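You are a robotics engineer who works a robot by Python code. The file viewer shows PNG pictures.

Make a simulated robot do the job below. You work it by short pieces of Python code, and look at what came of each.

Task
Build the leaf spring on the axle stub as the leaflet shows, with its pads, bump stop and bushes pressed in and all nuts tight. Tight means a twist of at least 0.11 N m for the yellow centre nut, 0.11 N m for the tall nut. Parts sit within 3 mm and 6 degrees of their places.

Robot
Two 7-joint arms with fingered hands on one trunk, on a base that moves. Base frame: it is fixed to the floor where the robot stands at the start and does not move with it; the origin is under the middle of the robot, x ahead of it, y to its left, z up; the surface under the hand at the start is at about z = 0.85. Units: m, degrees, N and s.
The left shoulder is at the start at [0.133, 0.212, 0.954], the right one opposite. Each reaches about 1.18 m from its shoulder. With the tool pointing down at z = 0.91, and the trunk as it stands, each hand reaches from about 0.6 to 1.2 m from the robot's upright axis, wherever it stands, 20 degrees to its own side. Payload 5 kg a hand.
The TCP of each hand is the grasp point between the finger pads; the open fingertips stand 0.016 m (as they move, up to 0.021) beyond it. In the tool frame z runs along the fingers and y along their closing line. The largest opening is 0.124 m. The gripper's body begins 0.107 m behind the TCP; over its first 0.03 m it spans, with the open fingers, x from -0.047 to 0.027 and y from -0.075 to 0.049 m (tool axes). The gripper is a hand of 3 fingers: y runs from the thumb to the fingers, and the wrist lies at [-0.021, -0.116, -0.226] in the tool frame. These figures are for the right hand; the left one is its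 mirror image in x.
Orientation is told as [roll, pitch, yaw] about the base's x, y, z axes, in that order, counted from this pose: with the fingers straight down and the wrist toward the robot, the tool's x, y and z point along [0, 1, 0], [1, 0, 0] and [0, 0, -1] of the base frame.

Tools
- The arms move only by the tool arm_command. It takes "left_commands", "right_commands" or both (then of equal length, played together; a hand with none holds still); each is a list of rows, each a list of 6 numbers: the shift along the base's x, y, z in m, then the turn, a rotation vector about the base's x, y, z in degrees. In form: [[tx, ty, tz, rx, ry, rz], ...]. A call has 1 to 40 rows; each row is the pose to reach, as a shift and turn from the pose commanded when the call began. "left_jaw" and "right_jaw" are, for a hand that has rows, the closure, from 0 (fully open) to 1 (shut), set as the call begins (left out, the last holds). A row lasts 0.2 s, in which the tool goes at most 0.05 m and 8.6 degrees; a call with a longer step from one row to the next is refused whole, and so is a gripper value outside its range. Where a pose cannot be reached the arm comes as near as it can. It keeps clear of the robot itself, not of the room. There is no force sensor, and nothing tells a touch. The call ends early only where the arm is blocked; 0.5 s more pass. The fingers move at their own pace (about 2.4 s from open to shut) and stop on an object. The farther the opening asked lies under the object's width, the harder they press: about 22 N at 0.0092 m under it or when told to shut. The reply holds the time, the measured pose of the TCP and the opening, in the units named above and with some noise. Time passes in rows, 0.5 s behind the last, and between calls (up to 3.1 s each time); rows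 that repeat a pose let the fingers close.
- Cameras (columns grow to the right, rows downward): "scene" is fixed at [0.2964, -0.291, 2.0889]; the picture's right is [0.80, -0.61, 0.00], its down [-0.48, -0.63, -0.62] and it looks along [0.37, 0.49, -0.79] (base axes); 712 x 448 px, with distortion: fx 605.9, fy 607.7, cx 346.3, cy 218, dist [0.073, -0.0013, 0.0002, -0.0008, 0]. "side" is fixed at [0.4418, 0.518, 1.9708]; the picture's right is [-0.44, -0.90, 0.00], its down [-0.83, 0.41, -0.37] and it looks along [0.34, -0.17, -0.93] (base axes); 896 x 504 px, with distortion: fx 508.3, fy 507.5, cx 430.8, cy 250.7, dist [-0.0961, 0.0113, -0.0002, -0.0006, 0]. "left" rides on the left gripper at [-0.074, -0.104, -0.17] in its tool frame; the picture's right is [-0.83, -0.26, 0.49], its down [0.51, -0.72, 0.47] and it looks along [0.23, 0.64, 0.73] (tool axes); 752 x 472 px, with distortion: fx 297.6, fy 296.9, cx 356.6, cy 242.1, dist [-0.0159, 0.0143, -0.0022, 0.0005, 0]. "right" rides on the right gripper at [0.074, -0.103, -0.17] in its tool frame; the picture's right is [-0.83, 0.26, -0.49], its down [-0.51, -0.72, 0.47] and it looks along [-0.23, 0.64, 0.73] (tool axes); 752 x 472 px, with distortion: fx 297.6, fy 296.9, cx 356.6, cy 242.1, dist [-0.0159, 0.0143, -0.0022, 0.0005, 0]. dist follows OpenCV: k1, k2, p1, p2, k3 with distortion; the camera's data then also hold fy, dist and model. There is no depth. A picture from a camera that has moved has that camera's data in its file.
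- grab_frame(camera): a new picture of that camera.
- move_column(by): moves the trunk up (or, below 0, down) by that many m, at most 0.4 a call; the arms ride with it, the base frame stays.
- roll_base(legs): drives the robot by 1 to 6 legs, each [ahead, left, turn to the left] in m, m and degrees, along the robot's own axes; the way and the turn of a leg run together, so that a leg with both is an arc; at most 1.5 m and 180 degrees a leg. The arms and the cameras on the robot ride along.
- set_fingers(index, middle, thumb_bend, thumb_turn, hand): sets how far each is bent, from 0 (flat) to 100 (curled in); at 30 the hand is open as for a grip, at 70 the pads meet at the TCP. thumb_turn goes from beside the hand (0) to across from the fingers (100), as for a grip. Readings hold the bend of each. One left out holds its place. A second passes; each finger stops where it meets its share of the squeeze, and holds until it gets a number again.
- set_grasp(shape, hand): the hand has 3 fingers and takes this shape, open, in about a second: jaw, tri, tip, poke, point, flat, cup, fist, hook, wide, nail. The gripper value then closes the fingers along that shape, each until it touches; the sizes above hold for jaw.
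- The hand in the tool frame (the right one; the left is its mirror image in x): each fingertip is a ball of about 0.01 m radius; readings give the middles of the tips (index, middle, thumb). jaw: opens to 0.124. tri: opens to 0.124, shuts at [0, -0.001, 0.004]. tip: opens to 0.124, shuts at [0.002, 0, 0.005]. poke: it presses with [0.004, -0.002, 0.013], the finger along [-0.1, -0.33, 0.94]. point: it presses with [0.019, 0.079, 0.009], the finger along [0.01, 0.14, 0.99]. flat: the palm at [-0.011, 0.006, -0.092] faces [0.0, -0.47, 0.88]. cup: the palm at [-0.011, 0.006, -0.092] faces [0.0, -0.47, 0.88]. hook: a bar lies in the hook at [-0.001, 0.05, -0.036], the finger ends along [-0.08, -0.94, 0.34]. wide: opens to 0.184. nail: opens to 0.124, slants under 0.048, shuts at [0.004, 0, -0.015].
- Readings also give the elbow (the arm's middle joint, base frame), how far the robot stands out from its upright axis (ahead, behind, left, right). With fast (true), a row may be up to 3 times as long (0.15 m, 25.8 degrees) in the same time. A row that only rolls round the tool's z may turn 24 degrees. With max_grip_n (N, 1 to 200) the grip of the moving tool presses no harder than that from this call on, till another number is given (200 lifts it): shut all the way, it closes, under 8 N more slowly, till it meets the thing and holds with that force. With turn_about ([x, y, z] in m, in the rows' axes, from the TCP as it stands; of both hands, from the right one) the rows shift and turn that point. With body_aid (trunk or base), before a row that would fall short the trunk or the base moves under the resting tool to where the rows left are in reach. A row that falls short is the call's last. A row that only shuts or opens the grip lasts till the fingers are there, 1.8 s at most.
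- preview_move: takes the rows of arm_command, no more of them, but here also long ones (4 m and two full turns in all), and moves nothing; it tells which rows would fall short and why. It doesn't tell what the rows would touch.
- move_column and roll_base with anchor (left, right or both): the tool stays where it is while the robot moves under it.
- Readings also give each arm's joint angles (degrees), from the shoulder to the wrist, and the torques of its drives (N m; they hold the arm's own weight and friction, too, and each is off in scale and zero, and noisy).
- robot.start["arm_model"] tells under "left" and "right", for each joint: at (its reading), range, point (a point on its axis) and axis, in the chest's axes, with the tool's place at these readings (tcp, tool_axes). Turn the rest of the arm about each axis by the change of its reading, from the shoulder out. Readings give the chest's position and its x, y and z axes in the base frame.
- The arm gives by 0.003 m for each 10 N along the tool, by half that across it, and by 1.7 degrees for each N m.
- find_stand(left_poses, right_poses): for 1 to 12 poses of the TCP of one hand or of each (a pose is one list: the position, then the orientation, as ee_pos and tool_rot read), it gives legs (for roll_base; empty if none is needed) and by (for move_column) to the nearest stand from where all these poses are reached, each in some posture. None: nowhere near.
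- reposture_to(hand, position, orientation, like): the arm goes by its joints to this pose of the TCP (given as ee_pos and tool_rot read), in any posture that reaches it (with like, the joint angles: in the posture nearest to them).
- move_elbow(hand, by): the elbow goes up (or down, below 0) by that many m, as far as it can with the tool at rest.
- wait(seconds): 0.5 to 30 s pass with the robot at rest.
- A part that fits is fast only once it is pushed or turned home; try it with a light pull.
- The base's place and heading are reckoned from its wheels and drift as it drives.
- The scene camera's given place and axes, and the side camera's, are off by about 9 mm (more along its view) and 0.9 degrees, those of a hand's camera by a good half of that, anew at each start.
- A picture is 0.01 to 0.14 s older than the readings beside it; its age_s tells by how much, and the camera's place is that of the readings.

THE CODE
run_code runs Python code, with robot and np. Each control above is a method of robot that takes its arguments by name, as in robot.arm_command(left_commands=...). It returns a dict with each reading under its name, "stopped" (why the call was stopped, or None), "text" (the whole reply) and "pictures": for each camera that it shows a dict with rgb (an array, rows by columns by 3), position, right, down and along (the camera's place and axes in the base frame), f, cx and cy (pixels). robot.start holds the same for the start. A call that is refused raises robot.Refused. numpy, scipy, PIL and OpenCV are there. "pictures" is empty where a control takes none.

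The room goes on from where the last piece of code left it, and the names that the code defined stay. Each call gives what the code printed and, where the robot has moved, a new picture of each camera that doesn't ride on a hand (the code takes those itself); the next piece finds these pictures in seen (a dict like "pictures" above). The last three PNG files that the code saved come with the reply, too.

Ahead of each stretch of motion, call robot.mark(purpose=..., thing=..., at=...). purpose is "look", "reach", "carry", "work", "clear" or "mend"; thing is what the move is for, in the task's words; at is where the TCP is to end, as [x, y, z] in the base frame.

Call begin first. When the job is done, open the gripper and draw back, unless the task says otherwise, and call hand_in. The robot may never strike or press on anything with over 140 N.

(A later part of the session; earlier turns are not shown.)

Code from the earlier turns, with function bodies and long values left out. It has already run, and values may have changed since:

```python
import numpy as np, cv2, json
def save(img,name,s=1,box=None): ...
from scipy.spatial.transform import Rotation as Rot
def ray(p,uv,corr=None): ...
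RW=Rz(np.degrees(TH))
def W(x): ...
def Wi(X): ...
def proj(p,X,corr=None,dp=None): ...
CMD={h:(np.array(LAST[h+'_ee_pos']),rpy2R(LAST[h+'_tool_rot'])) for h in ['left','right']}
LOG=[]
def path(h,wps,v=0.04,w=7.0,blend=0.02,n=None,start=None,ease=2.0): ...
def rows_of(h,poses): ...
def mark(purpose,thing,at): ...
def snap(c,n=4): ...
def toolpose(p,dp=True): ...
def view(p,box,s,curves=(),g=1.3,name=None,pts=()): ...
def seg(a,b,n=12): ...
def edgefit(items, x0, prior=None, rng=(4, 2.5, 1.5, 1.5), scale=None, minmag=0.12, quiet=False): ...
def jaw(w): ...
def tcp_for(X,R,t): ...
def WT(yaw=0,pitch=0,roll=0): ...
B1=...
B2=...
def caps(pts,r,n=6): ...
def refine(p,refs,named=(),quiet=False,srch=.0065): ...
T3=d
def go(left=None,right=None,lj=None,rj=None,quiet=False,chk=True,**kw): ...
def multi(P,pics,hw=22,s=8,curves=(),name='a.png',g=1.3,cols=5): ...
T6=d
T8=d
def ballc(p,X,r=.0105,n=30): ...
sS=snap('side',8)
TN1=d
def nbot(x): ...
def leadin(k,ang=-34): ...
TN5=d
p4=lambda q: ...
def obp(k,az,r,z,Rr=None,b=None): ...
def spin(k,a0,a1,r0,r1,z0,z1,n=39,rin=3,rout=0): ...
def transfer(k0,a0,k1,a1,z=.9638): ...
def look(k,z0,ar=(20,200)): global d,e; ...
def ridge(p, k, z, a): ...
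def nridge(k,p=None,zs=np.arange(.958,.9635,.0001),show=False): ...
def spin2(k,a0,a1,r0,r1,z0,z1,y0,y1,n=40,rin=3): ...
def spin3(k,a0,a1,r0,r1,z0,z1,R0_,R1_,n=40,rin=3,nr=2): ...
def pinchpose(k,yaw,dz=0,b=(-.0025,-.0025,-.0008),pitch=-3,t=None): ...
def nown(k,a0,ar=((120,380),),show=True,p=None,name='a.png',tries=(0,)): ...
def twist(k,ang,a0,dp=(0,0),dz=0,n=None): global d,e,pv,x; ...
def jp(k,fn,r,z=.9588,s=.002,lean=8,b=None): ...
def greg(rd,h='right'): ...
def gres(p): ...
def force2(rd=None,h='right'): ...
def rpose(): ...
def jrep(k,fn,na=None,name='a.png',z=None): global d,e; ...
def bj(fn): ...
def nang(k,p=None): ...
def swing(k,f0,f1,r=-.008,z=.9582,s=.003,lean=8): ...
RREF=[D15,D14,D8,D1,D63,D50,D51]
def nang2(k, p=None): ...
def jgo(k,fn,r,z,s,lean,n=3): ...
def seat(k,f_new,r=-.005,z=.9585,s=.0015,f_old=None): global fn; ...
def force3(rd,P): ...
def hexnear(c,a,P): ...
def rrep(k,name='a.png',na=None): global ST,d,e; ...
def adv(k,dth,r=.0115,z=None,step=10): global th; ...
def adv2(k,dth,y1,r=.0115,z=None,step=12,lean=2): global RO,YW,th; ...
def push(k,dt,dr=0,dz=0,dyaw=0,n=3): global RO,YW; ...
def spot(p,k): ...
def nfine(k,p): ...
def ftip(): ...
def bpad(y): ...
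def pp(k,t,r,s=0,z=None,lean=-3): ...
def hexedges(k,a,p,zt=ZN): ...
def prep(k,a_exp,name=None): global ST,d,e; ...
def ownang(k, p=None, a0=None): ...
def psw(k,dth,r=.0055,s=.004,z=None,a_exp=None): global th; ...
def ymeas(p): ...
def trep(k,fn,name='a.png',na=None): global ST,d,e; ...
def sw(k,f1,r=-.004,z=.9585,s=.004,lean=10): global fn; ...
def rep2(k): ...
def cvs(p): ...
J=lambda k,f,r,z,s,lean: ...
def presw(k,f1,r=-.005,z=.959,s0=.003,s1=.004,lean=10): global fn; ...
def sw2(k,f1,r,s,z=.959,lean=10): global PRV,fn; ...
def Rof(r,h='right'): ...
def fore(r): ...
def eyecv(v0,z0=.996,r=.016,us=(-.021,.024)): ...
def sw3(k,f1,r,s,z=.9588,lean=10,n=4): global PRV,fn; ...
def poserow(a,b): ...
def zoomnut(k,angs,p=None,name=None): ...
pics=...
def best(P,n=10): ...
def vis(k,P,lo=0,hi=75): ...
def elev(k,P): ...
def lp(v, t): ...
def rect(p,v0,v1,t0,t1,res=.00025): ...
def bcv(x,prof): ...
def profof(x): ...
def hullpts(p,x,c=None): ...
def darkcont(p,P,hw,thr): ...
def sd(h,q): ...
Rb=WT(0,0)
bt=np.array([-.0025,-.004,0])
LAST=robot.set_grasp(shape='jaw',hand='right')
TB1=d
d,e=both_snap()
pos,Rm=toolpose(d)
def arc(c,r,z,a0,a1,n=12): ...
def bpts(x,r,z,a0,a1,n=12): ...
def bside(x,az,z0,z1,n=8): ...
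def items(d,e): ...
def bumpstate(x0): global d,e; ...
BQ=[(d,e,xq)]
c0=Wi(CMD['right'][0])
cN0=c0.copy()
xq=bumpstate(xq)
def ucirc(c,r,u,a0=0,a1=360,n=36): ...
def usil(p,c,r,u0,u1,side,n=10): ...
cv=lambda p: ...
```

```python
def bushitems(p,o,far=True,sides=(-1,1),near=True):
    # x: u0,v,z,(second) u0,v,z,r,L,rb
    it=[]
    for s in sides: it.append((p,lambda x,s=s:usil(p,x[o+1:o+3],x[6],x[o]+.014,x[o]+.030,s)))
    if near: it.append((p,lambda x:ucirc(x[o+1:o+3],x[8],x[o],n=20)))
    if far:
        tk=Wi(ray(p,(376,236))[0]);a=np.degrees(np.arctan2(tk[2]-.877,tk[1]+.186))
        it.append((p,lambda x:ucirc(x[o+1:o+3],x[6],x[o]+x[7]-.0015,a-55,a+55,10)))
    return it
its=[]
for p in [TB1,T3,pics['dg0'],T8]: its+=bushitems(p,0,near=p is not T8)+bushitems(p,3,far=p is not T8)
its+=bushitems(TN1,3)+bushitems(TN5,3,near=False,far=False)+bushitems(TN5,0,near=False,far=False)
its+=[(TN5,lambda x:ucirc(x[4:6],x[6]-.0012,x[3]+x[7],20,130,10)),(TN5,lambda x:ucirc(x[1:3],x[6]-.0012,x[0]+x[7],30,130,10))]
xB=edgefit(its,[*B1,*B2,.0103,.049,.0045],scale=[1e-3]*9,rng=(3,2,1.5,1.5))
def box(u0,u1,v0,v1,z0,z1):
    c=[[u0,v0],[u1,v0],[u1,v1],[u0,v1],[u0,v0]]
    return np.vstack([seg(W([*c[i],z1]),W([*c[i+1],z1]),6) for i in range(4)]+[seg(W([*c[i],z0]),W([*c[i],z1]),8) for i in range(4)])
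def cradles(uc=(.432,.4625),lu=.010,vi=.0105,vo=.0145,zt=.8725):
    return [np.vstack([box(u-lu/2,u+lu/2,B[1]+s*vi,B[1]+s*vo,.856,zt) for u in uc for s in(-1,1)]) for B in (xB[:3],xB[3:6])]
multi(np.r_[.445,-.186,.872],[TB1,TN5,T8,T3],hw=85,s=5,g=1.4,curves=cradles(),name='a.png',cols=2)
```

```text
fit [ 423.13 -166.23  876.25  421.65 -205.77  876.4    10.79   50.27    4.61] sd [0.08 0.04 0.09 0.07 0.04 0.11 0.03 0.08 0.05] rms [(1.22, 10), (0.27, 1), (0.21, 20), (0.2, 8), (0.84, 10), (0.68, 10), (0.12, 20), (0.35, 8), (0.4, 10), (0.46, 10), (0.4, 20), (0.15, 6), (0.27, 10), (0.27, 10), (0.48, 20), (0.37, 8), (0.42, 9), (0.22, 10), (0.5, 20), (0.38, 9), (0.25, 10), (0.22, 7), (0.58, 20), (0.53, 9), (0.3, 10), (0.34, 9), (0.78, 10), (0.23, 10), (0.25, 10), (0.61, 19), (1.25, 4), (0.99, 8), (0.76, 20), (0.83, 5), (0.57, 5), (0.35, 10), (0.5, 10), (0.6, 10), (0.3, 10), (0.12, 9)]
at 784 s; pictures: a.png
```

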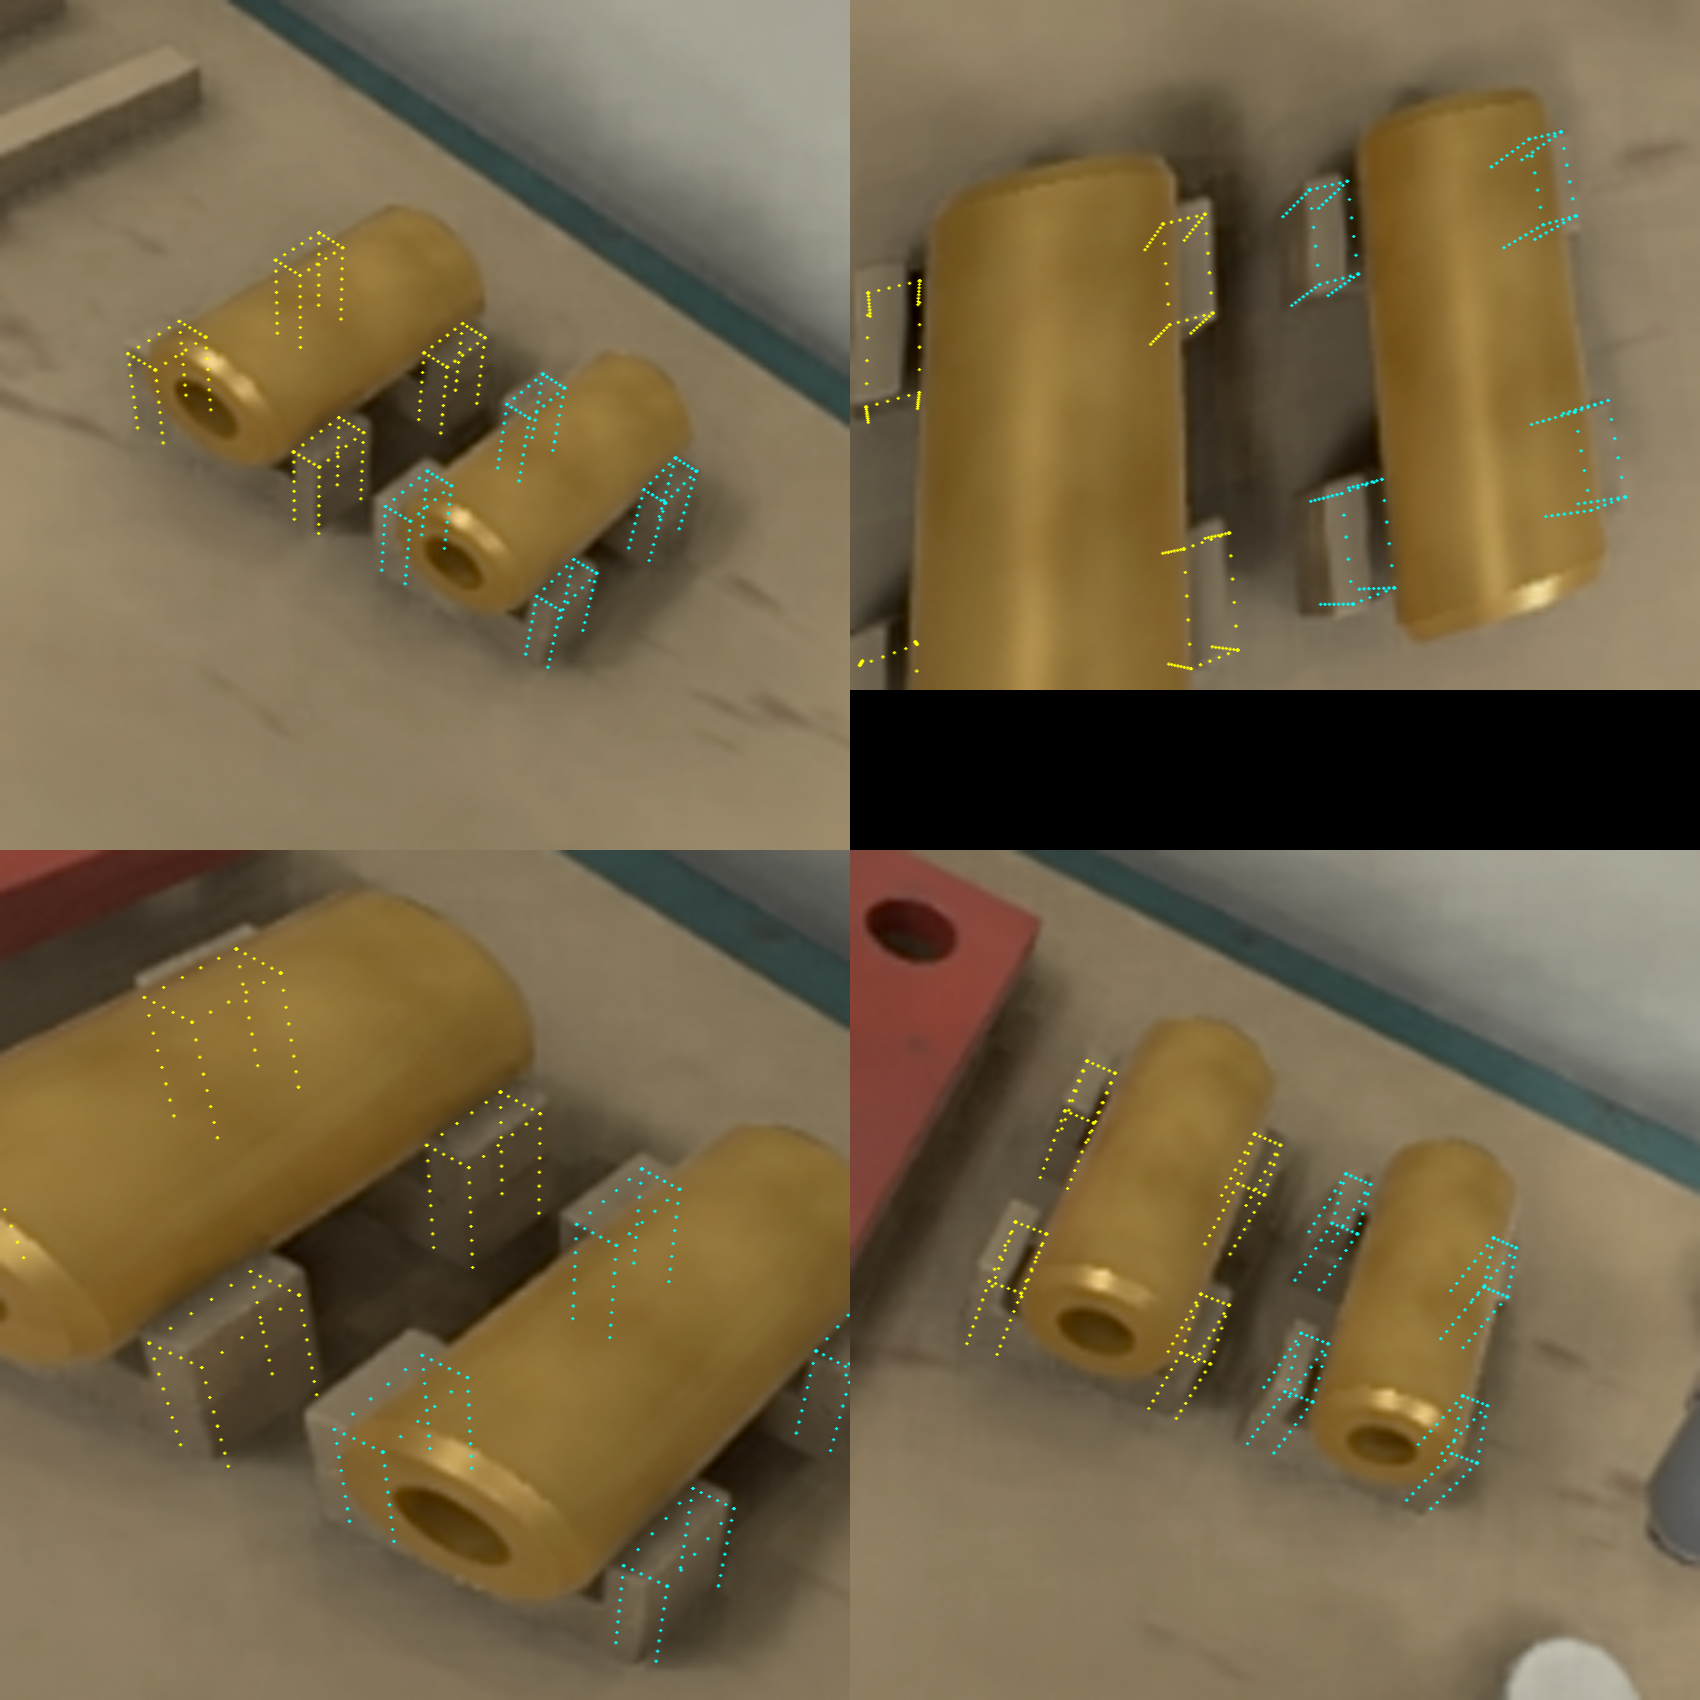

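```python
pics={k:v for k,v in globals().items() if isinstance(v,dict) and 'rgb' in v and v.get('cam') in('left','right') and k not in('p','e2','e_old')}
for P,nm in [(np.r_[0,-.29,.996],'a.png'),(np.r_[0,.282,.996],'b.png')]:
    L=[(dd,k) for dd,k in best(P,400) if 'rd' in pics[k] and pics[k]['rd']['clock']>250]
    def dark(k):
        c=np.round(proj(pics[k],W(P))).astype(int);px=pics[k]['rgb'][c[1]-2:c[1]+3,c[0]-2:c[0]+3].reshape(-1,3).mean(0);return px.max()<90 and abs(px[0]-px[2])<14
    L=[(dd,k) for dd,k in L if dark(k)][:10];print([(k,pics[k]['rd']['clock'],elev(k,P)) for _,k in L])
    if L: multi(P,[pics[k] for _,k in L],hw=45,s=4,g=1.8,curves=eyecv(P[1]),name=nm)
```

```text
[('D12', 333.7, (57, 132, np.float64(0.22))), ('D5', 253.0, (43, 136, np.float64(0.23))), ('D6', 263.6, (46, 126, np.float64(0.23))), ('D15', 351.5, (55, 130, np.float64(0.26))), ('D44', 456.6, (10, 118, np.float64(0.39))), ('E39', 443.8, (8, 90, np.float64(0.56))), ('E23', 395.6, (8, 90, np.float64(0.57))), ('E40', 445.7, (9, 90, np.float64(0.57))), ('E66', 698.3, (8, 90, np.float64(0.57))), ('E61', 622.3, (8, 90, np.float64(0.57)))]
[('E5', 253.0, (42, -157, np.float64(0.22))), ('E6', 263.6, (50, -140, np.float64(0.22))), ('E15', 351.5, (53, -129, np.float64(0.28))), ('E9', 300.6, (54, 115, np.float64(0.28))), ('D38', 442.1, (12, -114, np.float64(0.4))), ('D37', 441.0, (12, -114, np.float64(0.4))), ('D36', 439.2, (12, -113, np.float64(0.4))), ('D63', 659.5, (14, -118, np.float64(0.43))), ('D43', 454.2, (9, -109, np.float64(0.43))), ('D65', 681.9, (10, -98, np.float64(0.45)))]
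at 784 s; pictures: a.png, b.png
```

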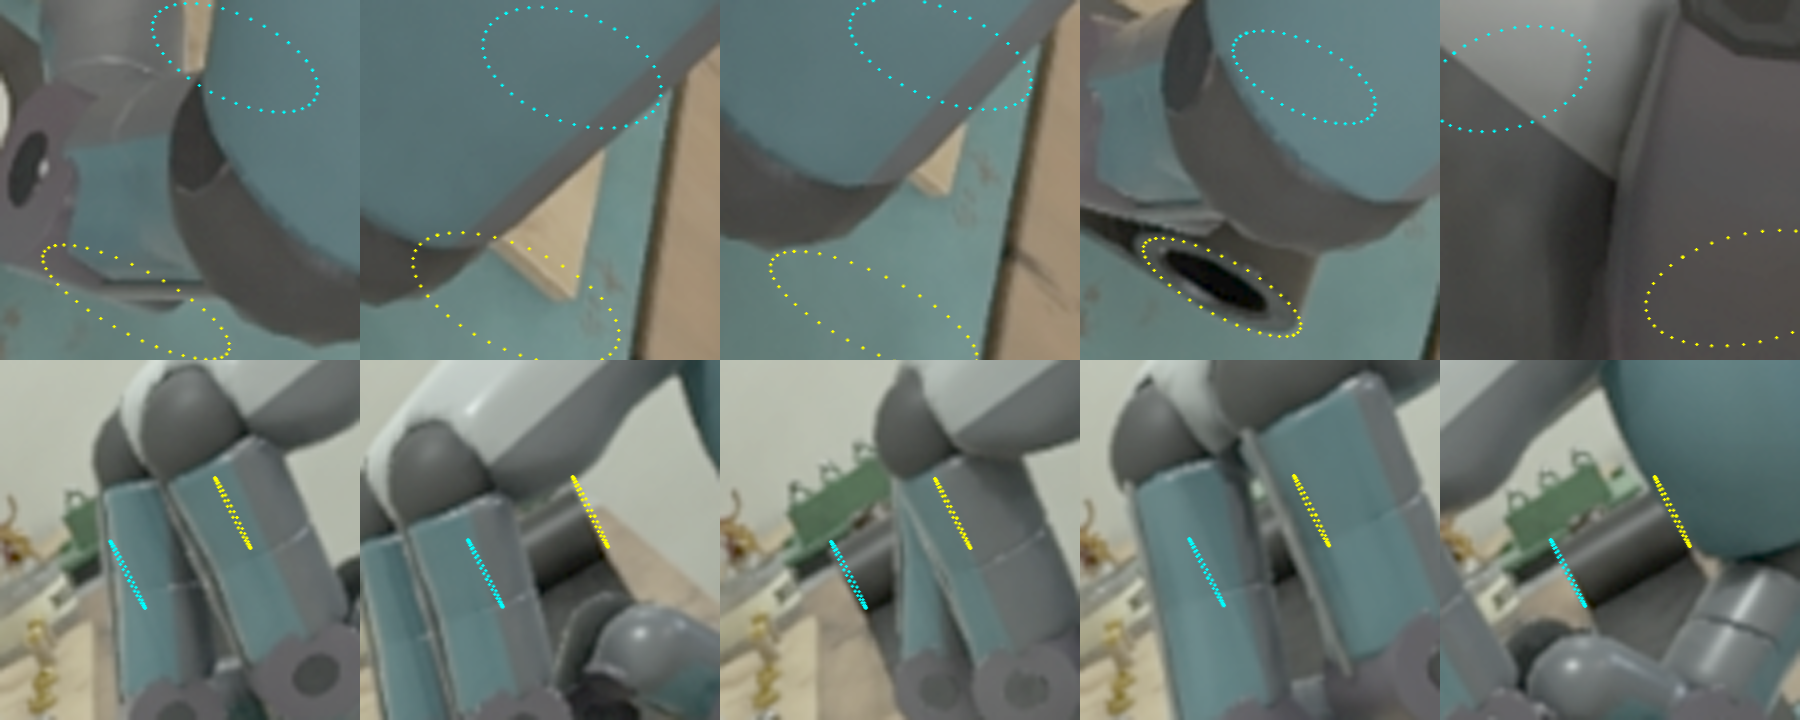

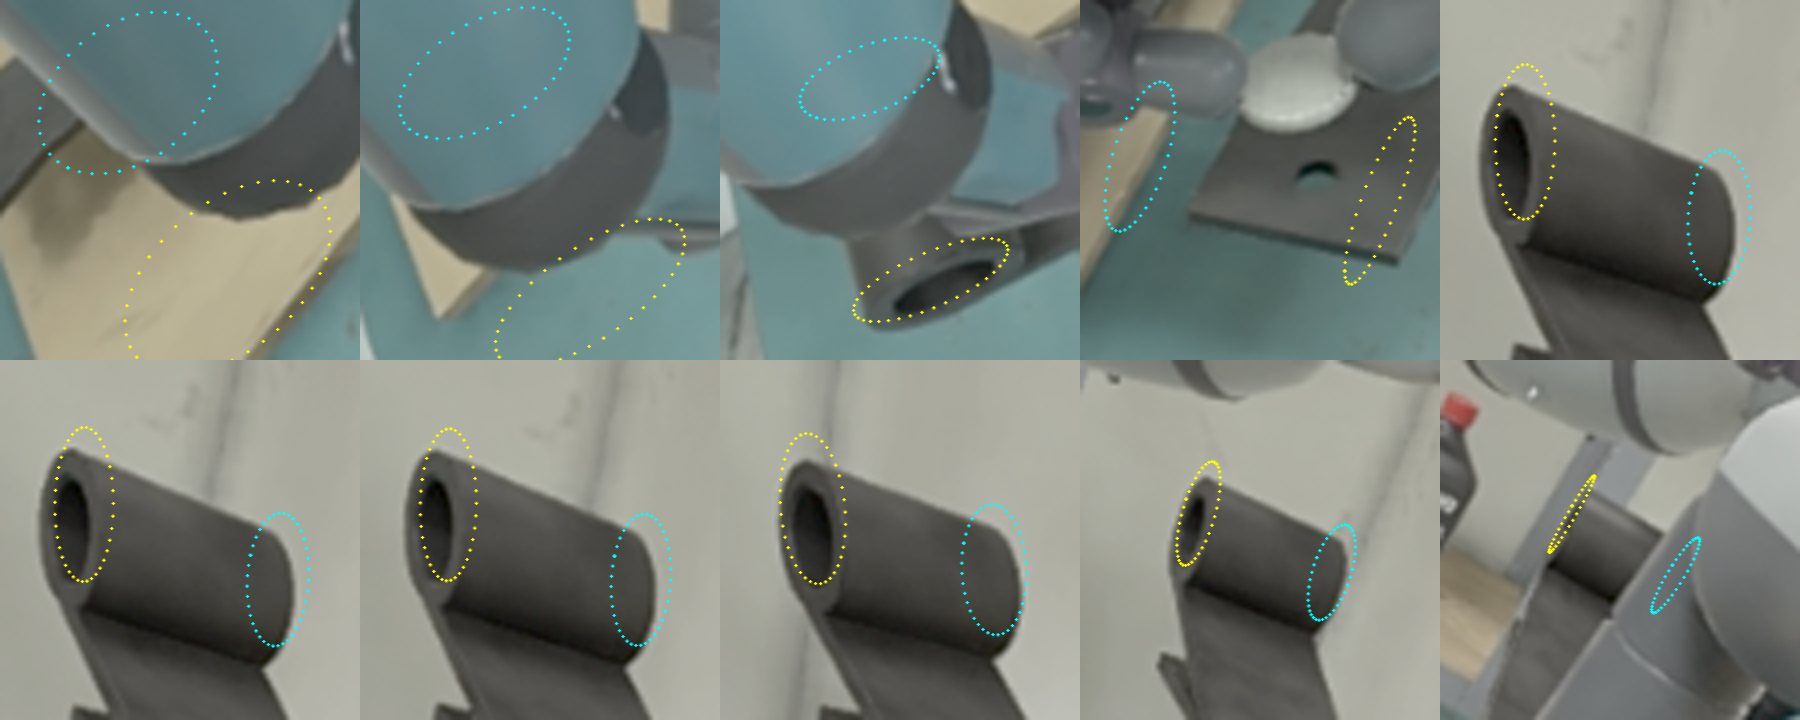

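```python
seenw=set()
for c,r in LOG:
    if r['right_shape']=='tip' and round(r['right_gripper_width'],3) not in seenw:
        seenw.add(round(r['right_gripper_width'],3));print(r['clock'],r['right_gripper_width'],r['right_fingertips'],r['right_bend'])
def eyeitems(p,face=True,sil=(-1,1),far=True,bore=(0,360),outer=None):
    # x: u0,v,z,ro,rb,L
    tk=Wi(ray(p,(376,236))[0]);it=[]
    if face: it.append((p,lambda x:ucirc(x[1:3],x[4],x[0],*bore,n=24)))
    for s in sil: it.append((p,lambda x,s=s:usil(p,x[1:3],x[3],x[0]+.005,x[0]+x[5]-.005,s)))
    if outer: it.append((p,lambda x:ucirc(x[1:3],x[3],x[0],*outer,n=12)))
    if far: it.append((p,lambda x:ucirc(x[1:3],x[3],x[0]+x[5],*far,n=10)))
    return it
its=[]
for k in ['D36','D37','D38','D63']: its+=eyeitems(pics[k],sil=(-1,),far=(110,220),outer=(-60,80))
xeL=edgefit(its,[-.023,.282,.992,.016,.0107,.045],scale=[1e-3]*6,rng=(4,3,2,1.5),prior=lambda x:[(x[1]-.282)/.001])
multi(np.r_[0,.282,.992],[pics[k] for k in ['D36','D63','E15']]+[sS],hw=36,s=6,g=1.8,curves=[ucirc(xeL[1:3],xeL[3],xeL[0]),ucirc(xeL[1:3],xeL[4],xeL[0]),ucirc(xeL[1:3],xeL[3],xeL[0]+xeL[5])],name='a.png')
```

```text
402.4 0.0284 [[0.0019, 0.0235, 0.0051], [-0.0124, -0.0041, -0.0572], [0.0, -0.0252, 0.0034]] [60.0, 93.0, 61.0, 100.0]
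403.9 0.0221 [[0.0011, 0.0216, 0.0058], [-0.0124, -0.0041, -0.0572], [-0.0008, -0.0219, 0.0038]] [61.0, 93.0, 63.0, 100.0]
406.6 0.0035 [[0.0034, 0.0129, 0.0062], [-0.0136, -0.0039, -0.0623], [-0.0028, -0.0151, 0.0045]] [66.0, 95.0, 69.0, 100.0]
413.0 0.0199 [[0.0028, 0.0205, 0.0057], [-0.0132, -0.0045, -0.0572], [0.0013, -0.0204, 0.0045]] [61.0, 93.0, 63.0, 100.0]
414.3 0.0229 [[0.002, 0.0219, 0.0061], [-0.0132, -0.0045, -0.0572], [0.0058, -0.022, 0.0047]] [60.0, 93.0, 63.0, 99.0]
417.6 0.0238 [[0.0016, 0.0235, 0.006], [-0.0125, -0.0041, -0.0601], [-0.001, -0.0241, 0.0037]] [60.0, 95.0, 62.0, 100.0]
418.5 0.0205 [[0.0024, 0.016, 0.0038], [-0.0128, -0.0035, -0.0583], [0.0006, -0.0189, 0.0029]] [66.0, 94.0, 63.0, 100.0]
419.4 0.0185 [[0.0022, 0.0194, 0.0053], [-0.013, -0.0037, -0.0575], [-0.0017, -0.0195, 0.0035]] [63.0, 93.0, 64.0, 100.0]
420.3 0.0123 [[0.0022, 0.0184, 0.0056], [-0.013, -0.0037, -0.0575], [-0.0013, -0.0176, 0.0037]] [63.0, 93.0, 67.0, 100.0]
422.4 0.013 [[0.0035, 0.0121, 0.0038], [-0.0125, -0.0036, -0.064], [-0.0066, -0.0198, 0.0032]] [69.0, 97.0, 67.0, 100.0]
425.0 0.0187 [[0.0021, 0.0204, 0.0065], [-0.0126, -0.0045, -0.0572], [-0.001, -0.0194, 0.0034]] [62.0, 93.0, 64.0, 100.0]
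506.9 0.0249 [[0.0026, 0.0236, 0.0044], [-0.0129, -0.004, -0.0568], [-0.0002, -0.0232, 0.0053]] [61.0, 93.0, 62.0, 100.0]
507.5 0.0264 [[0.0026, 0.0236, 0.0044], [-0.0129, -0.004, -0.0568], [0.0001, -0.025, 0.0035]] [60.0, 93.0, 62.0, 100.0]
508.6 0.0156 [[0.002, 0.0161, 0.0051], [-0.0132, -0.0044, -0.058], [0.0, -0.0175, 0.0032]] [65.0, 94.0, 65.0, 100.0]
512.9 0.0142 [[0.0037, 0.0159, 0.0058], [-0.0135, -0.0031, -0.0681], [0.0008, -0.0168, 0.0039]] [65.0, 100.0, 66.0, 100.0]
529.8 0.011 [[0.0032, 0.0153, 0.0057], [-0.0119, -0.0039, -0.0687], [-0.0004, -0.0191, 0.0045]] [65.0, 100.0, 65.0, 100.0]
534.8 0.027 [[0.0017, 0.0239, 0.0058], [-0.013, -0.005, -0.0563], [-0.0004, -0.0244, 0.0038]] [59.0, 93.0, 61.0, 100.0]
541.2 0.0097 [[0.0028, 0.015, 0.0064], [-0.0123, -0.0034, -0.0561], [-0.0004, -0.0224, 0.0046]] [64.0, 93.0, 65.0, 100.0]
559.6 0.0148 [[0.0031, 0.0147, 0.0045], [-0.0119, -0.0052, -0.0634], [0.0005, -0.0208, 0.003]] [66.0, 97.0, 63.0, 100.0]
669.5 0.0064 [[0.0089, 0.0057, 0.0032], [-0.0128, -0.0045, -0.0676], [-0.0045, -0.015, 0.0021]] [71.0, 99.0, 66.0, 100.0]
672.6 0.0307 [[0.0019, 0.0249, 0.0051], [-0.013, -0.0051, -0.0572], [0.0001, -0.0258, 0.0033]] [59.0, 93.0, 61.0, 100.0]
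675.3 0.0304 [[0.0019, 0.0249, 0.0051], [-0.013, -0.0051, -0.0572], [0.0001, -0.0258, 0.0033]] [59.0, 93.0, 61.0, 100.0]
fit [-28.47 268.36 992.96  15.42  11.58  43.35] sd [0.53 1.38 0.35 0.11 0.12 0.21] rms [(0.85, 20), (0.13, 10), (0.2, 12), (0.22, 10), (0.36, 17), (0.06, 10), (0.1, 12), (0.21, 10), (0.33, 15), (0.06, 10), (0.21, 12), (0.24, 10), (0.9, 22), (0.3, 10), (1.47, 5), (1.09, 10)]
at 784 s; pictures: a.png
```

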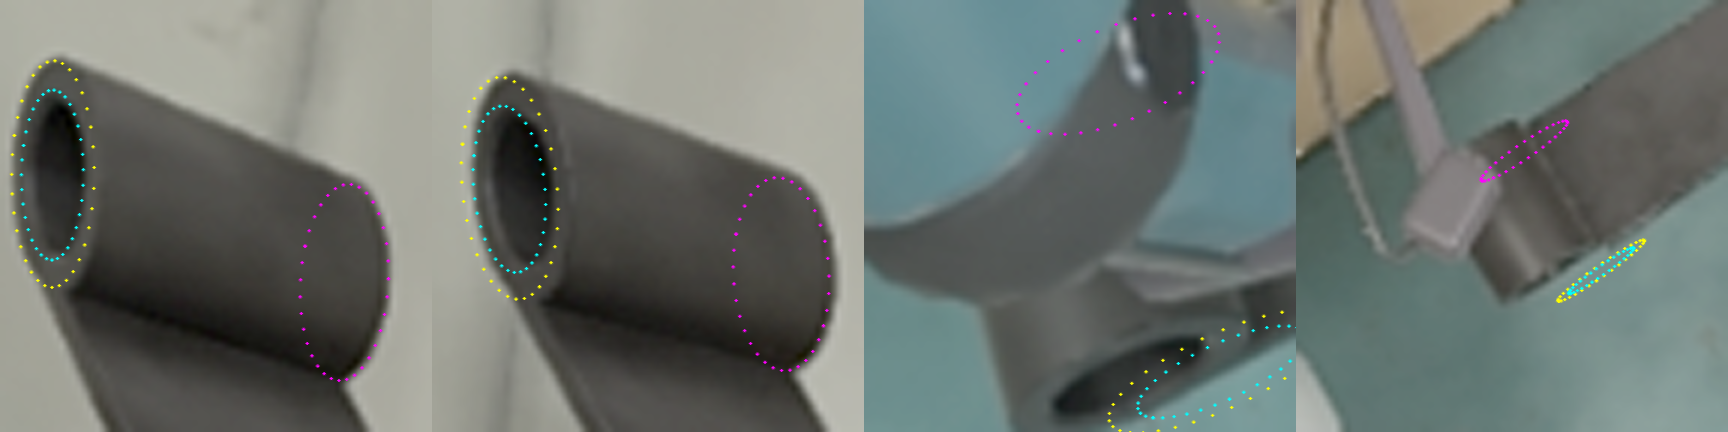

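```python
B1=xB[:3].copy();B2=xB[3:6].copy();RB=.0107;LB=.050
Rg=WT(90,0);tg=np.array([.001,0,.0075])
Gg=tcp_for(np.r_[.4455,B2[1],B2[2]+.003],Rg,tg);print(Gg)
hov=Gg-bt+[0,-.0028,.022]
c0=Wi(CMD['right'][0])
rows2=path('right',[(np.r_[.20,-.11,1.025],WT(45,0)),(hov+[-.02,.005,.05],Rg),(hov,Rg)],v=.045,w=7.5,blend=.04,ease=2.5,start=(W(c0+[.01,-.005,.052]),Rb))
print(len(rows2),robot.preview_move(right_commands=rows_of('right',rows2))['text'])
mark('clear','bump stop',c0+[.01,-.005,.052])
go(right=[(W(c0+[0,0,-.003]),Rb)]*2+path('right',[(c0+[0,0,.030],Rb),(c0+[.01,-.005,.052],Rb)],n=4,ease=1,start=(W(c0+[0,0,-.003]),Rb)),rj=jaw(.048))
mark('reach','right bush',Gg)
LAST=robot.set_grasp(shape='tip',hand='right')
go(right=rows2,rj=jaw(.026));print(fore(LAST),LAST['right_joint angles'],LAST['right_fingertips'])
d=snap('right',8);refine(d,RREF+[T6,TN5,TB1,TN1],named=[]);pos,Rm=toolpose(d);print(Wi(pos)*1000,(pos-CMD['right'][0])@RW*1000)
def bushcv(c,L=LB,r=RB): return [ucirc(c[1:],r,c[0]+.0015),ucirc(c[1:],r,c[0]+L-.0015),ucirc(c[1:],.0046,c[0])]
save(view(d,(0,0,752,472),2,bushcv(B1)+bushcv(B2)),'a.png')
```

```text
[ 0.4465 -0.2058  0.8869]
16 right hand would fall short: row 13, 14, 15, 16 (row 13: the arm is stretched; short by 0.02 m and 3.0 degrees; no clear posture reaches the last pose from here; it does with the base 0.2 m ahead and 0.0 to the left; with body_aid the robot looks for a place from which the rows are in reach)
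right fingertips at the last pose, as now bent (base frame): [[1.072, 0.297, 0.904], [1.095, 0.301, 0.905], [1.087, 0.252, 0.906]]
right t 785.2 at [  11.2   -7.3 1031.2] err [-0.2 -4.1 -1.7] [ 0.1  -0.   -0.06] w 0.0487 bend [55.0, 55.0, 54.0, 100.0] elb [-0.13 -0.47  1.29]
   right joints allow a turn about the tool's z of [100.0, -250.0]
Traceback (most recent call last):
  File "code494", line 12, in <module>
    go(right=rows2,rj=jaw(.026));print(fore(LAST),LAST['right_joint angles'],LAST['right_fingertips'])
    ~~^^^^^^^^^^^^^^^^^^^^^^^^^^
  File "code189", line 8, in go
    if 'every row is in reach' not in t: raise RuntimeError(t)
                                         ^^^^^^^^^^^^^^^^^^^^^
RuntimeError: right hand would fall short: row 13, 14, 15, 16 (row 13: the arm is stretched; short by 0.019 m and 3.0 degrees; no clear posture reaches the last pose from here; it does with the base 0.2 m ahead and 0.0 to the left; with body_aid the robot looks for a place from which the rows are in reach)
right fingertips at the last pose, as now bent (base frame): [[1.071, 0.347, 0.906], [1.097, 0.275, 0.963], [1.096, 0.205, 0.907]]
at 786 s; pictures: scene, side
```

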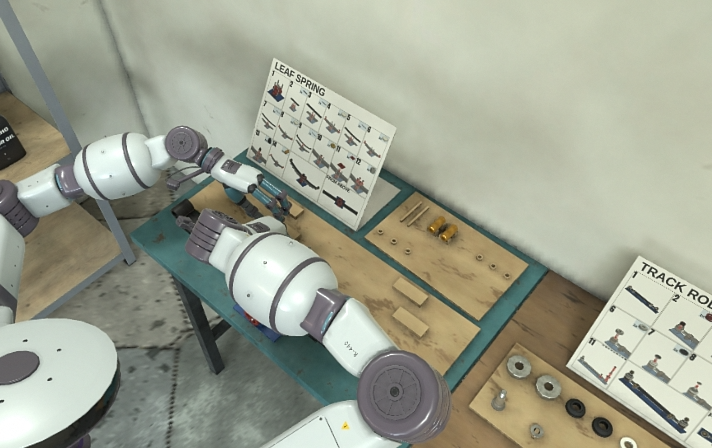

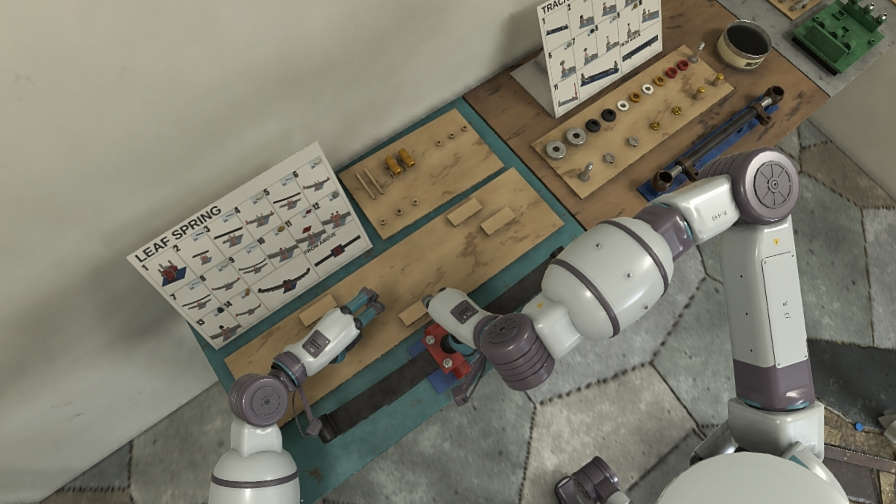

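```python
def RL(lean,yaw=90,pitch=0): return RW@Rot.from_rotvec([0,-np.radians(lean),0]).as_matrix()@RW.T@WT(yaw,pitch)
print(np.round(RW.T@RL(20)@[-.021,-.116,-.226],3))
for lean in (15,20,25,30):
    R_=RL(lean);o=[]
    for X in [np.r_[.4455,B2[1],B2[2]+.003],np.r_[.447,B1[1],B1[2]+.003],np.r_[-.075,-.290,.995],np.r_[-.07,.282,.995]]:
        t=robot.preview_move(right_commands=rows_of('right',[(W(tcp_for(X,R_,tg)-bt),R_)]))['text'].split('\n')[0];o.append(t[:110])
    print(lean,o)
```

```text
[-0.058 -0.116  0.22 ]
15 ['right hand would fall short: row 1 (row 1: the arm is stretched; short by 0.008 m and 1.0 degrees; the last po', 'right hand would fall short: row 1 (row 1: the arm is stretched; short by 0.009 m and 2.0 degrees; the last po', 'every row is in reach', 'every row is in reach']
20 ['every row is in reach', 'every row is in reach', 'every row is in reach', 'every row is in reach']
25 ['every row is in reach', 'every row is in reach', 'every row is in reach', 'every row is in reach']
30 ['every row is in reach', 'every row is in reach', 'every row is in reach', 'every row is in reach']
at 789 s; pictures: scene, side
```

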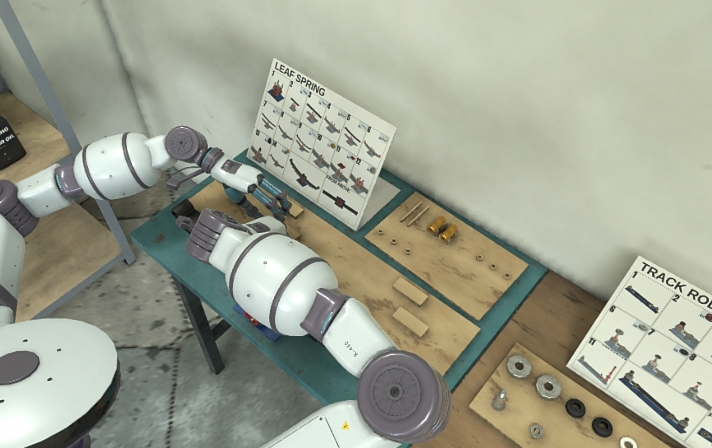

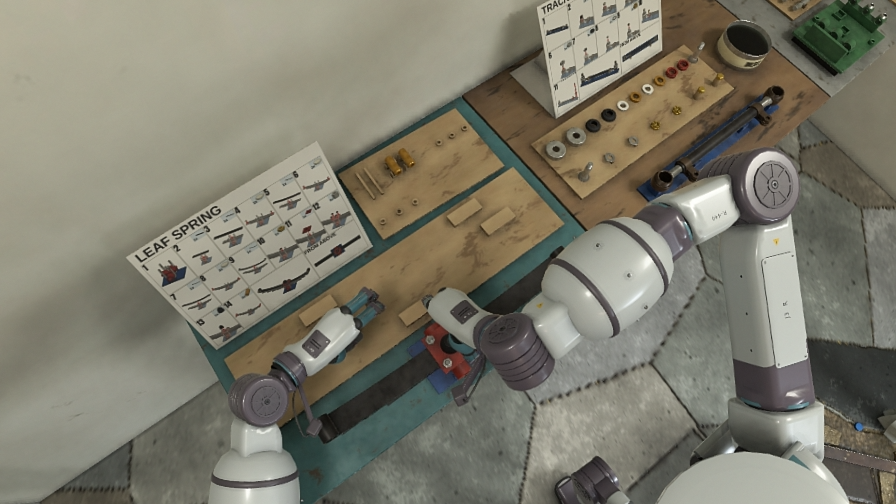

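```python
def tm2(w):
    y=w/2+.0105
    return {'ix':caps([[.0018,y+.001,.009],[.002,y+.013,-.008]],.0095)+caps([[.002,y+.013,-.008],[.004,y+.022,-.038]],.0115),'th':caps([[0,-y+.001,.0075],[0,-y-.010,-.016]],.0105)+caps([[0,-y-.010,-.016],[0,-y-.024,-.045]],.014)}
def dbox(P,lo,hi): return np.linalg.norm(np.maximum(0,np.maximum(np.array(lo)-P,P-np.array(hi))),axis=1)
def dcylu(P,c,L=LB,r=RB): return np.hypot(np.maximum(0,np.hypot(P[:,1]-c[1],P[:,2]-c[2])-r),np.maximum(0,np.maximum(c[0]-P[:,0],P[:,0]-c[0]-L)))
def clrB(T,R,w,bs=(('B1',B1),('B2',B2))):
    o={}
    for nm,m in tm2(w).items():
        P=T+np.array([a for a,_ in m])@(RW.T@R).T;rr=np.array([b for _,b in m])
        for k,B in bs: o[nm+k]=(dcylu(P,B)-rr).min()
        o[nm+'post']=min((dbox(P,[u0,B[1]+.0005+min(s*.011,s*.0152),.85],[u1,B[1]+.0005+max(s*.011,s*.0152),.873])-rr).min() for B in(B1,B2) for s in(-1,1) for u0,u1 in[(.427,.438),(.4575,.4685)])
    return {k:round(v*1000,1) for k,v in o.items()}
tg=np.array([.001,.001,.0082])
for pit in (-10,-14,-18):
  for dz in (.003,.0045,.006):
    R_=RL(30,90,pit);up=np.array([0,np.sin(np.radians(pit)),np.cos(np.radians(pit))])
    T=tcp_for(np.r_[.4478,B2[1],B2[2]]+dz*up,R_,tg)
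    print(pit,dz,'shut',clrB(T,R_,.018),'\n      open',clrB(T-.001*np.array([0,1,0]),R_,.023))
```

```text
-10 0.003 shut {'ixB1': np.float64(0.4), 'ixB2': np.float64(-0.8), 'ixpost': np.float64(2.2), 'thB1': np.float64(38.2), 'thB2': np.float64(-1.3), 'thpost': np.float64(-0.4)} 
      open {'ixB1': np.float64(-0.7), 'ixB2': np.float64(0.7), 'ixpost': np.float64(2.8), 'thB1': np.float64(41.7), 'thB2': np.float64(2.1), 'thpost': np.float64(1.5)}
-10 0.0045 shut {'ixB1': np.float64(1.3), 'ixB2': np.float64(-0.6), 'ixpost': np.float64(3.3), 'thB1': np.float64(38.5), 'thB2': np.float64(-0.9), 'thpost': np.float64(0.5)} 
      open {'ixB1': np.float64(0.2), 'ixB2': np.float64(0.9), 'ixpost': np.float64(3.8), 'thB1': np.float64(42.0), 'thB2': np.float64(2.5), 'thpost': np.float64(2.3)}
-10 0.006 shut {'ixB1': np.float64(2.2), 'ixB2': np.float64(-0.3), 'ixpost': np.float64(4.4), 'thB1': np.float64(38.9), 'thB2': np.float64(-0.4), 'thpost': np.float64(1.5)} 
      open {'ixB1': np.float64(1.2), 'ixB2': np.float64(1.2), 'ixpost': np.float64(4.9), 'thB1': np.float64(42.3), 'thB2': np.float64(2.9), 'thpost': np.float64(3.2)}
-14 0.003 shut {'ixB1': np.float64(1.6), 'ixB2': np.float64(-0.9), 'ixpost': np.float64(2.5), 'thB1': np.float64(38.2), 'thB2': np.float64(-1.4), 'thpost': np.float64(-1.4)} 
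      open {'ixB1': np.float64(0.6), 'ixB2': np.float64(0.6), 'ixpost': np.float64(3.2), 'thB1': np.float64(41.6), 'thB2': np.float64(2.0), 'thpost': np.float64(0.6)}
-14 0.0045 shut {'ixB1': np.float64(2.6), 'ixB2': np.float64(-0.7), 'ixpost': np.float64(3.6), 'thB1': np.float64(38.5), 'thB2': np.float64(-1.0), 'thpost': np.float64(-0.5)} 
      open {'ixB1': np.float64(1.4), 'ixB2': np.float64(0.8), 'ixpost': np.float64(4.2), 'thB1': np.float64(42.0), 'thB2': np.float64(2.4), 'thpost': np.float64(1.3)}
-14 0.006 shut {'ixB1': np.float64(3.4), 'ixB2': np.float64(-0.5), 'ixpost': np.float64(4.8), 'thB1': np.float64(39.0), 'thB2': np.float64(-0.5), 'thpost': np.float64(0.4)} 
      open {'ixB1': np.float64(2.4), 'ixB2': np.float64(1.1), 'ixpost': np.float64(5.4), 'thB1': np.float64(42.4), 'thB2': np.float64(2.9), 'thpost': np.float64(2.2)}
-18 0.003 shut {'ixB1': np.float64(2.6), 'ixB2': np.float64(-1.0), 'ixpost': np.float64(2.9), 'thB1': np.float64(38.0), 'thB2': np.float64(-1.5), 'thpost': np.float64(-2.3)} 
      open {'ixB1': np.float64(1.6), 'ixB2': np.float64(0.5), 'ixpost': np.float64(3.6), 'thB1': np.float64(41.4), 'thB2': np.float64(1.9), 'thpost': np.float64(-0.2)}
-18 0.0045 shut {'ixB1': np.float64(3.5), 'ixB2': np.float64(-0.9), 'ixpost': np.float64(4.1), 'thB1': np.float64(38.5), 'thB2': np.float64(-1.0), 'thpost': np.float64(-1.6)} 
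      open {'ixB1': np.float64(2.5), 'ixB2': np.float64(0.7), 'ixpost': np.float64(4.7), 'thB1': np.float64(41.9), 'thB2': np.float64(2.3), 'thpost': np.float64(0.4)}
-18 0.006 shut {'ixB1': np.float64(4.5), 'ixB2': np.float64(-0.6), 'ixpost': np.float64(5.3), 'thB1': np.float64(39.0), 'thB2': np.float64(-0.5), 'thpost': np.float64(-0.6)} 
      open {'ixB1': np.float64(3.6), 'ixB2': np.float64(0.9), 'ixpost': np.float64(5.9), 'thB1': np.float64(42.3), 'thB2': np.float64(2.8), 'thpost': np.float64(1.2)}
at 789 s; pictures: none, as the robot has not moved
```

```python
pit=-12;Rg=RL(30,90,pit);upg=np.array([0,np.sin(np.radians(pit)),np.cos(np.radians(pit))])
Gg=tcp_for(np.r_[.4475,B2[1],B2[2]]+.0045*upg,Rg,tg);print(Gg)
hov=Gg-bt+[0,-.0017,.024]
mark('reach','right bush',Gg)
rows2=path('right',[(np.r_[.20,-.11,1.025],RL(10,45,-4)),(hov+[-.02,.005,.05],Rg),(hov,Rg)],v=.045,w=7.5,blend=.04,ease=2.5)
print(len(rows2))
go(right=rows2,rj=jaw(.025));print(fore(LAST),LAST['right_joint angles'],LAST['right_fingertips'])
d=snap('right',8);refine(d,RREF+[T6,TN5,TB1,TN1],named=[]);pos,Rm=toolpose(d);print(Wi(pos)*1000,(pos-CMD['right'][0])@RW*1000)
def bushcv(c,L=LB,r=RB): return [ucirc(c[1:],r,c[0]+.0015),ucirc(c[1:],r,c[0]+L-.0015),ucirc(c[1:],.0046,c[0])]
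save(view(d,(0,0,752,472),2,bushcv(B1)+bushcv(B2)),'a.png')
```

```text
[ 0.4445 -0.2094  0.8881]
17
right t 793.3 at [ 442.9 -206.9  915.2] err [-4.1  0.1  3.1] [ 0.12  0.06 -0.21] w 0.0229 bend [61.0, 93.0, 63.0, 100.0] elb [-0.07 -0.44  1.07]
   right joints allow a turn about the tool's z of [50.0, -20.0]
(array([ -72., -437., 1066.]), array([ 362., -367., 1096.]), array([0.135, 0.257, 0.024])) [120.0, 24.1, -73.8, 39.1, 123.2, -63.2, -99.9] [[0.0019, 0.0214, 0.0048], [-0.0133, -0.0039, -0.0559], [0.0002, -0.023, 0.0043]]
right refined n 12 / 13 dp [ 1.4 -2.6 -2.2] [-0.09 -0.04  0.01] med res 0.16
[ 444.7488 -209.4383  912.8445] [-2.2108 -2.3493  0.7811]
at 793 s; pictures: scene, side, a.png
```

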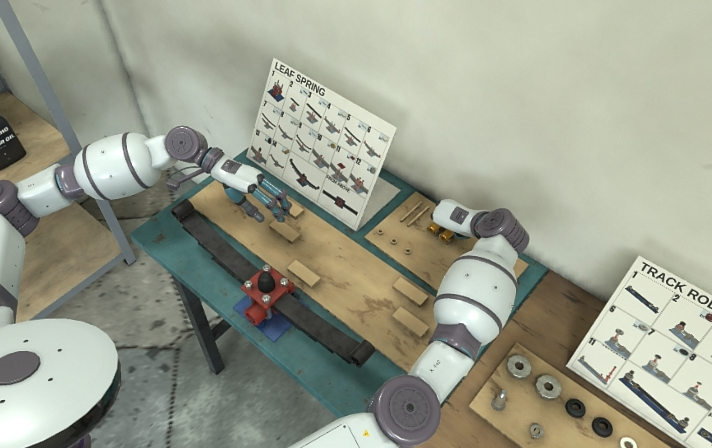

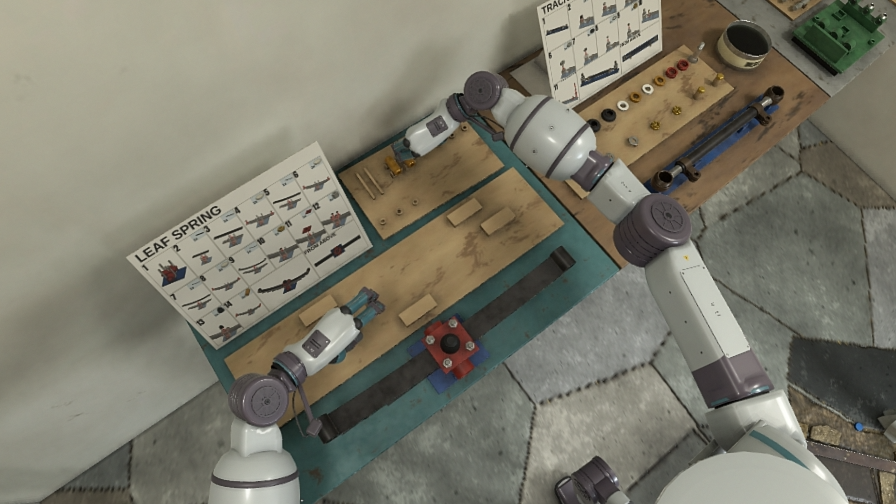

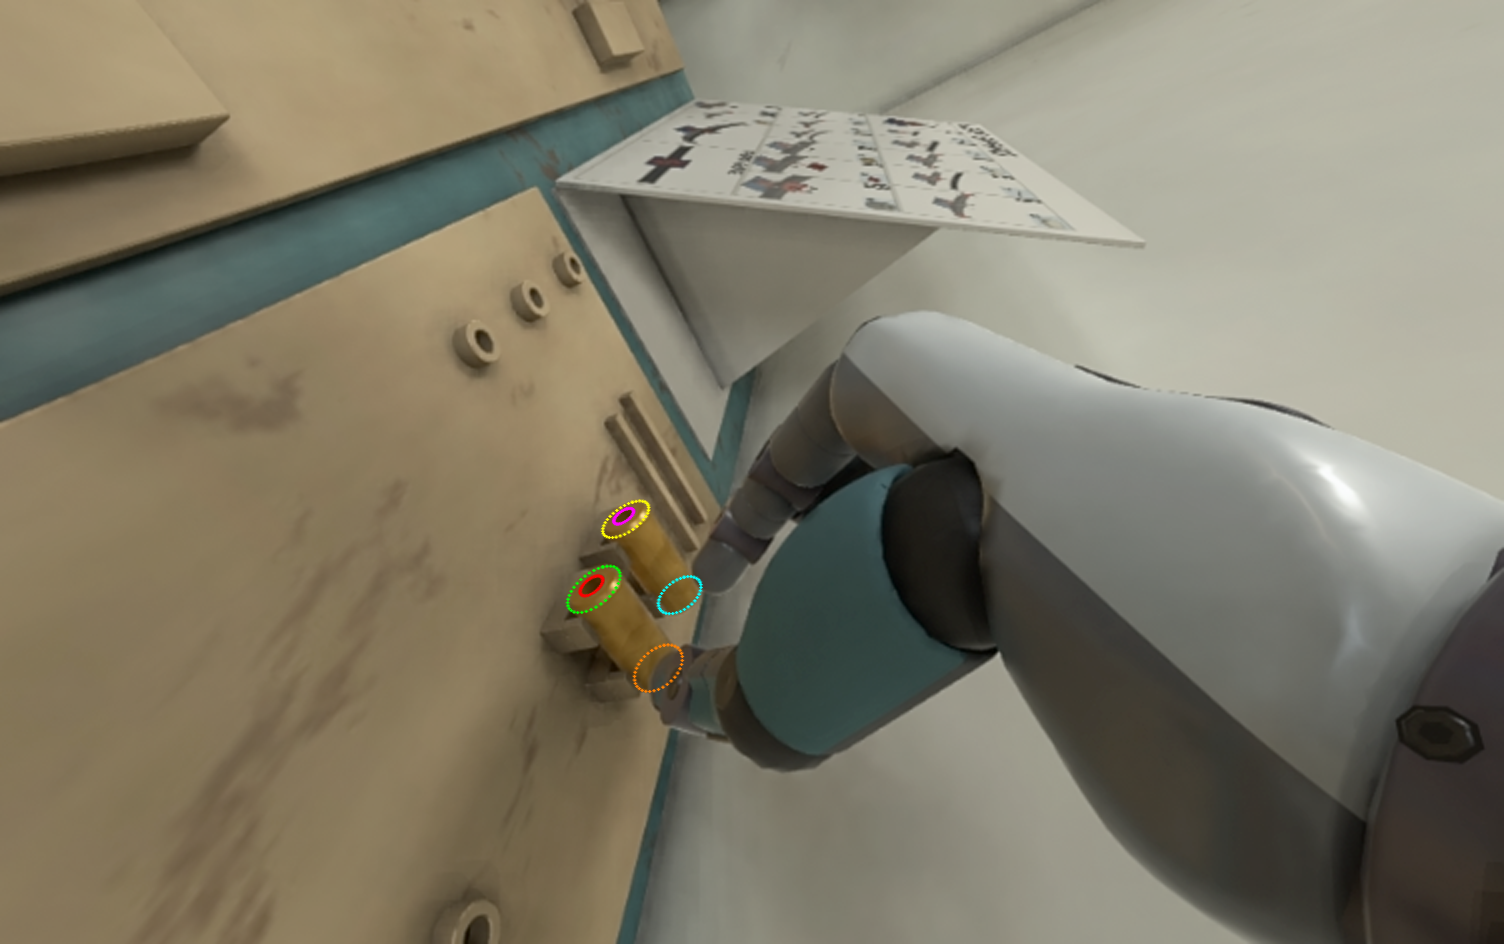

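```python
TG1=d
x_=edgefit(bushitems(d,0)+bushitems(d,3,far=False),[*B1,*B2,RB,LB,.0046],scale=[1e-3]*9,rng=(2,1.5,1.5),prior=lambda x:[(x[2]-B1[2])/2e-4,(x[5]-B2[2])/2e-4,(x[7]-LB)/1e-3])
tgt=Wi(CMD['right'][0])+(Gg+[0,-.0008,0]-Wi(pos))+[0,0,-.0003]
go(right=path('right',[(tgt,Rg)],n=5,ease=1.5));print(force2(),LAST['right_fingertips'],fore(LAST))
d=snap('right',8);refine(d,RREF+[T6,TN5,TB1,TN1,TG1],named=[]);pos,Rm=toolpose(d);print(Wi(pos)*1000,(Wi(pos)-Gg)*1000)
TF=np.array([0,.001,.004])
def tipsW(d): 
    pos,Rm=toolpose(d);return [pos+Rm@(np.array(d['rd']['right_fingertips'][i])+TF) for i in(0,2)]
print([np.round((Wi(t)-B2)*1000,1) for t in tipsW(d)])
multi(np.r_[.445,-.2,.878],[d,snap('side',8)],hw=55,s=7,g=1.5,curves=lambda p:bushcv(B1)[:2]+bushcv(B2)[:2]+[ballc(p,t,.0095) for t in tipsW(d)],name='a.png')
```

```text
fit [ 423.12 -166.49  876.23  421.55 -206.06  876.42   10.81   50.38    4.36] sd [0.22 0.34 0.2  0.21 0.24 0.2  0.08 0.24 0.1 ] rms [(0.36, 9), (0.41, 10), (0.11, 20), (0.13, 9), (0.26, 10), (0.19, 10), (0.15, 20)]
right t 794.7 at [ 443.9 -210.8  888.1] err [-2.8 -3.   1.1] [ 0.03 -0.05 -0.33] w 0.0236 bend [60.0, 93.0, 63.0, 100.0] elb [-0.07 -0.44  1.05]
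   right joints allow a turn about the tool's z of [50.0, -20.0]
[ 0.7 -0.5 -0.2] [[0.0023, 0.0229, 0.0047], [-0.0133, -0.0039, -0.0559], [0.0002, -0.023, 0.0043]] (array([ -75., -437., 1055.]), array([ 363., -371., 1069.]), array([0.129, 0.266, 0.024]))
right refined n 21 / 22 dp [ 1.3 -3.2 -2.6] [-0.03 -0.03  0.02] med res 0.25
[ 445.3754 -213.6435  885.85  ] [ 0.9158 -4.2545 -2.2134]
[array([23.6, 17.3,  5.2]), array([ 29.8, -27.7,  -1.6])]
at 795 s; pictures: scene, side, a.png
```

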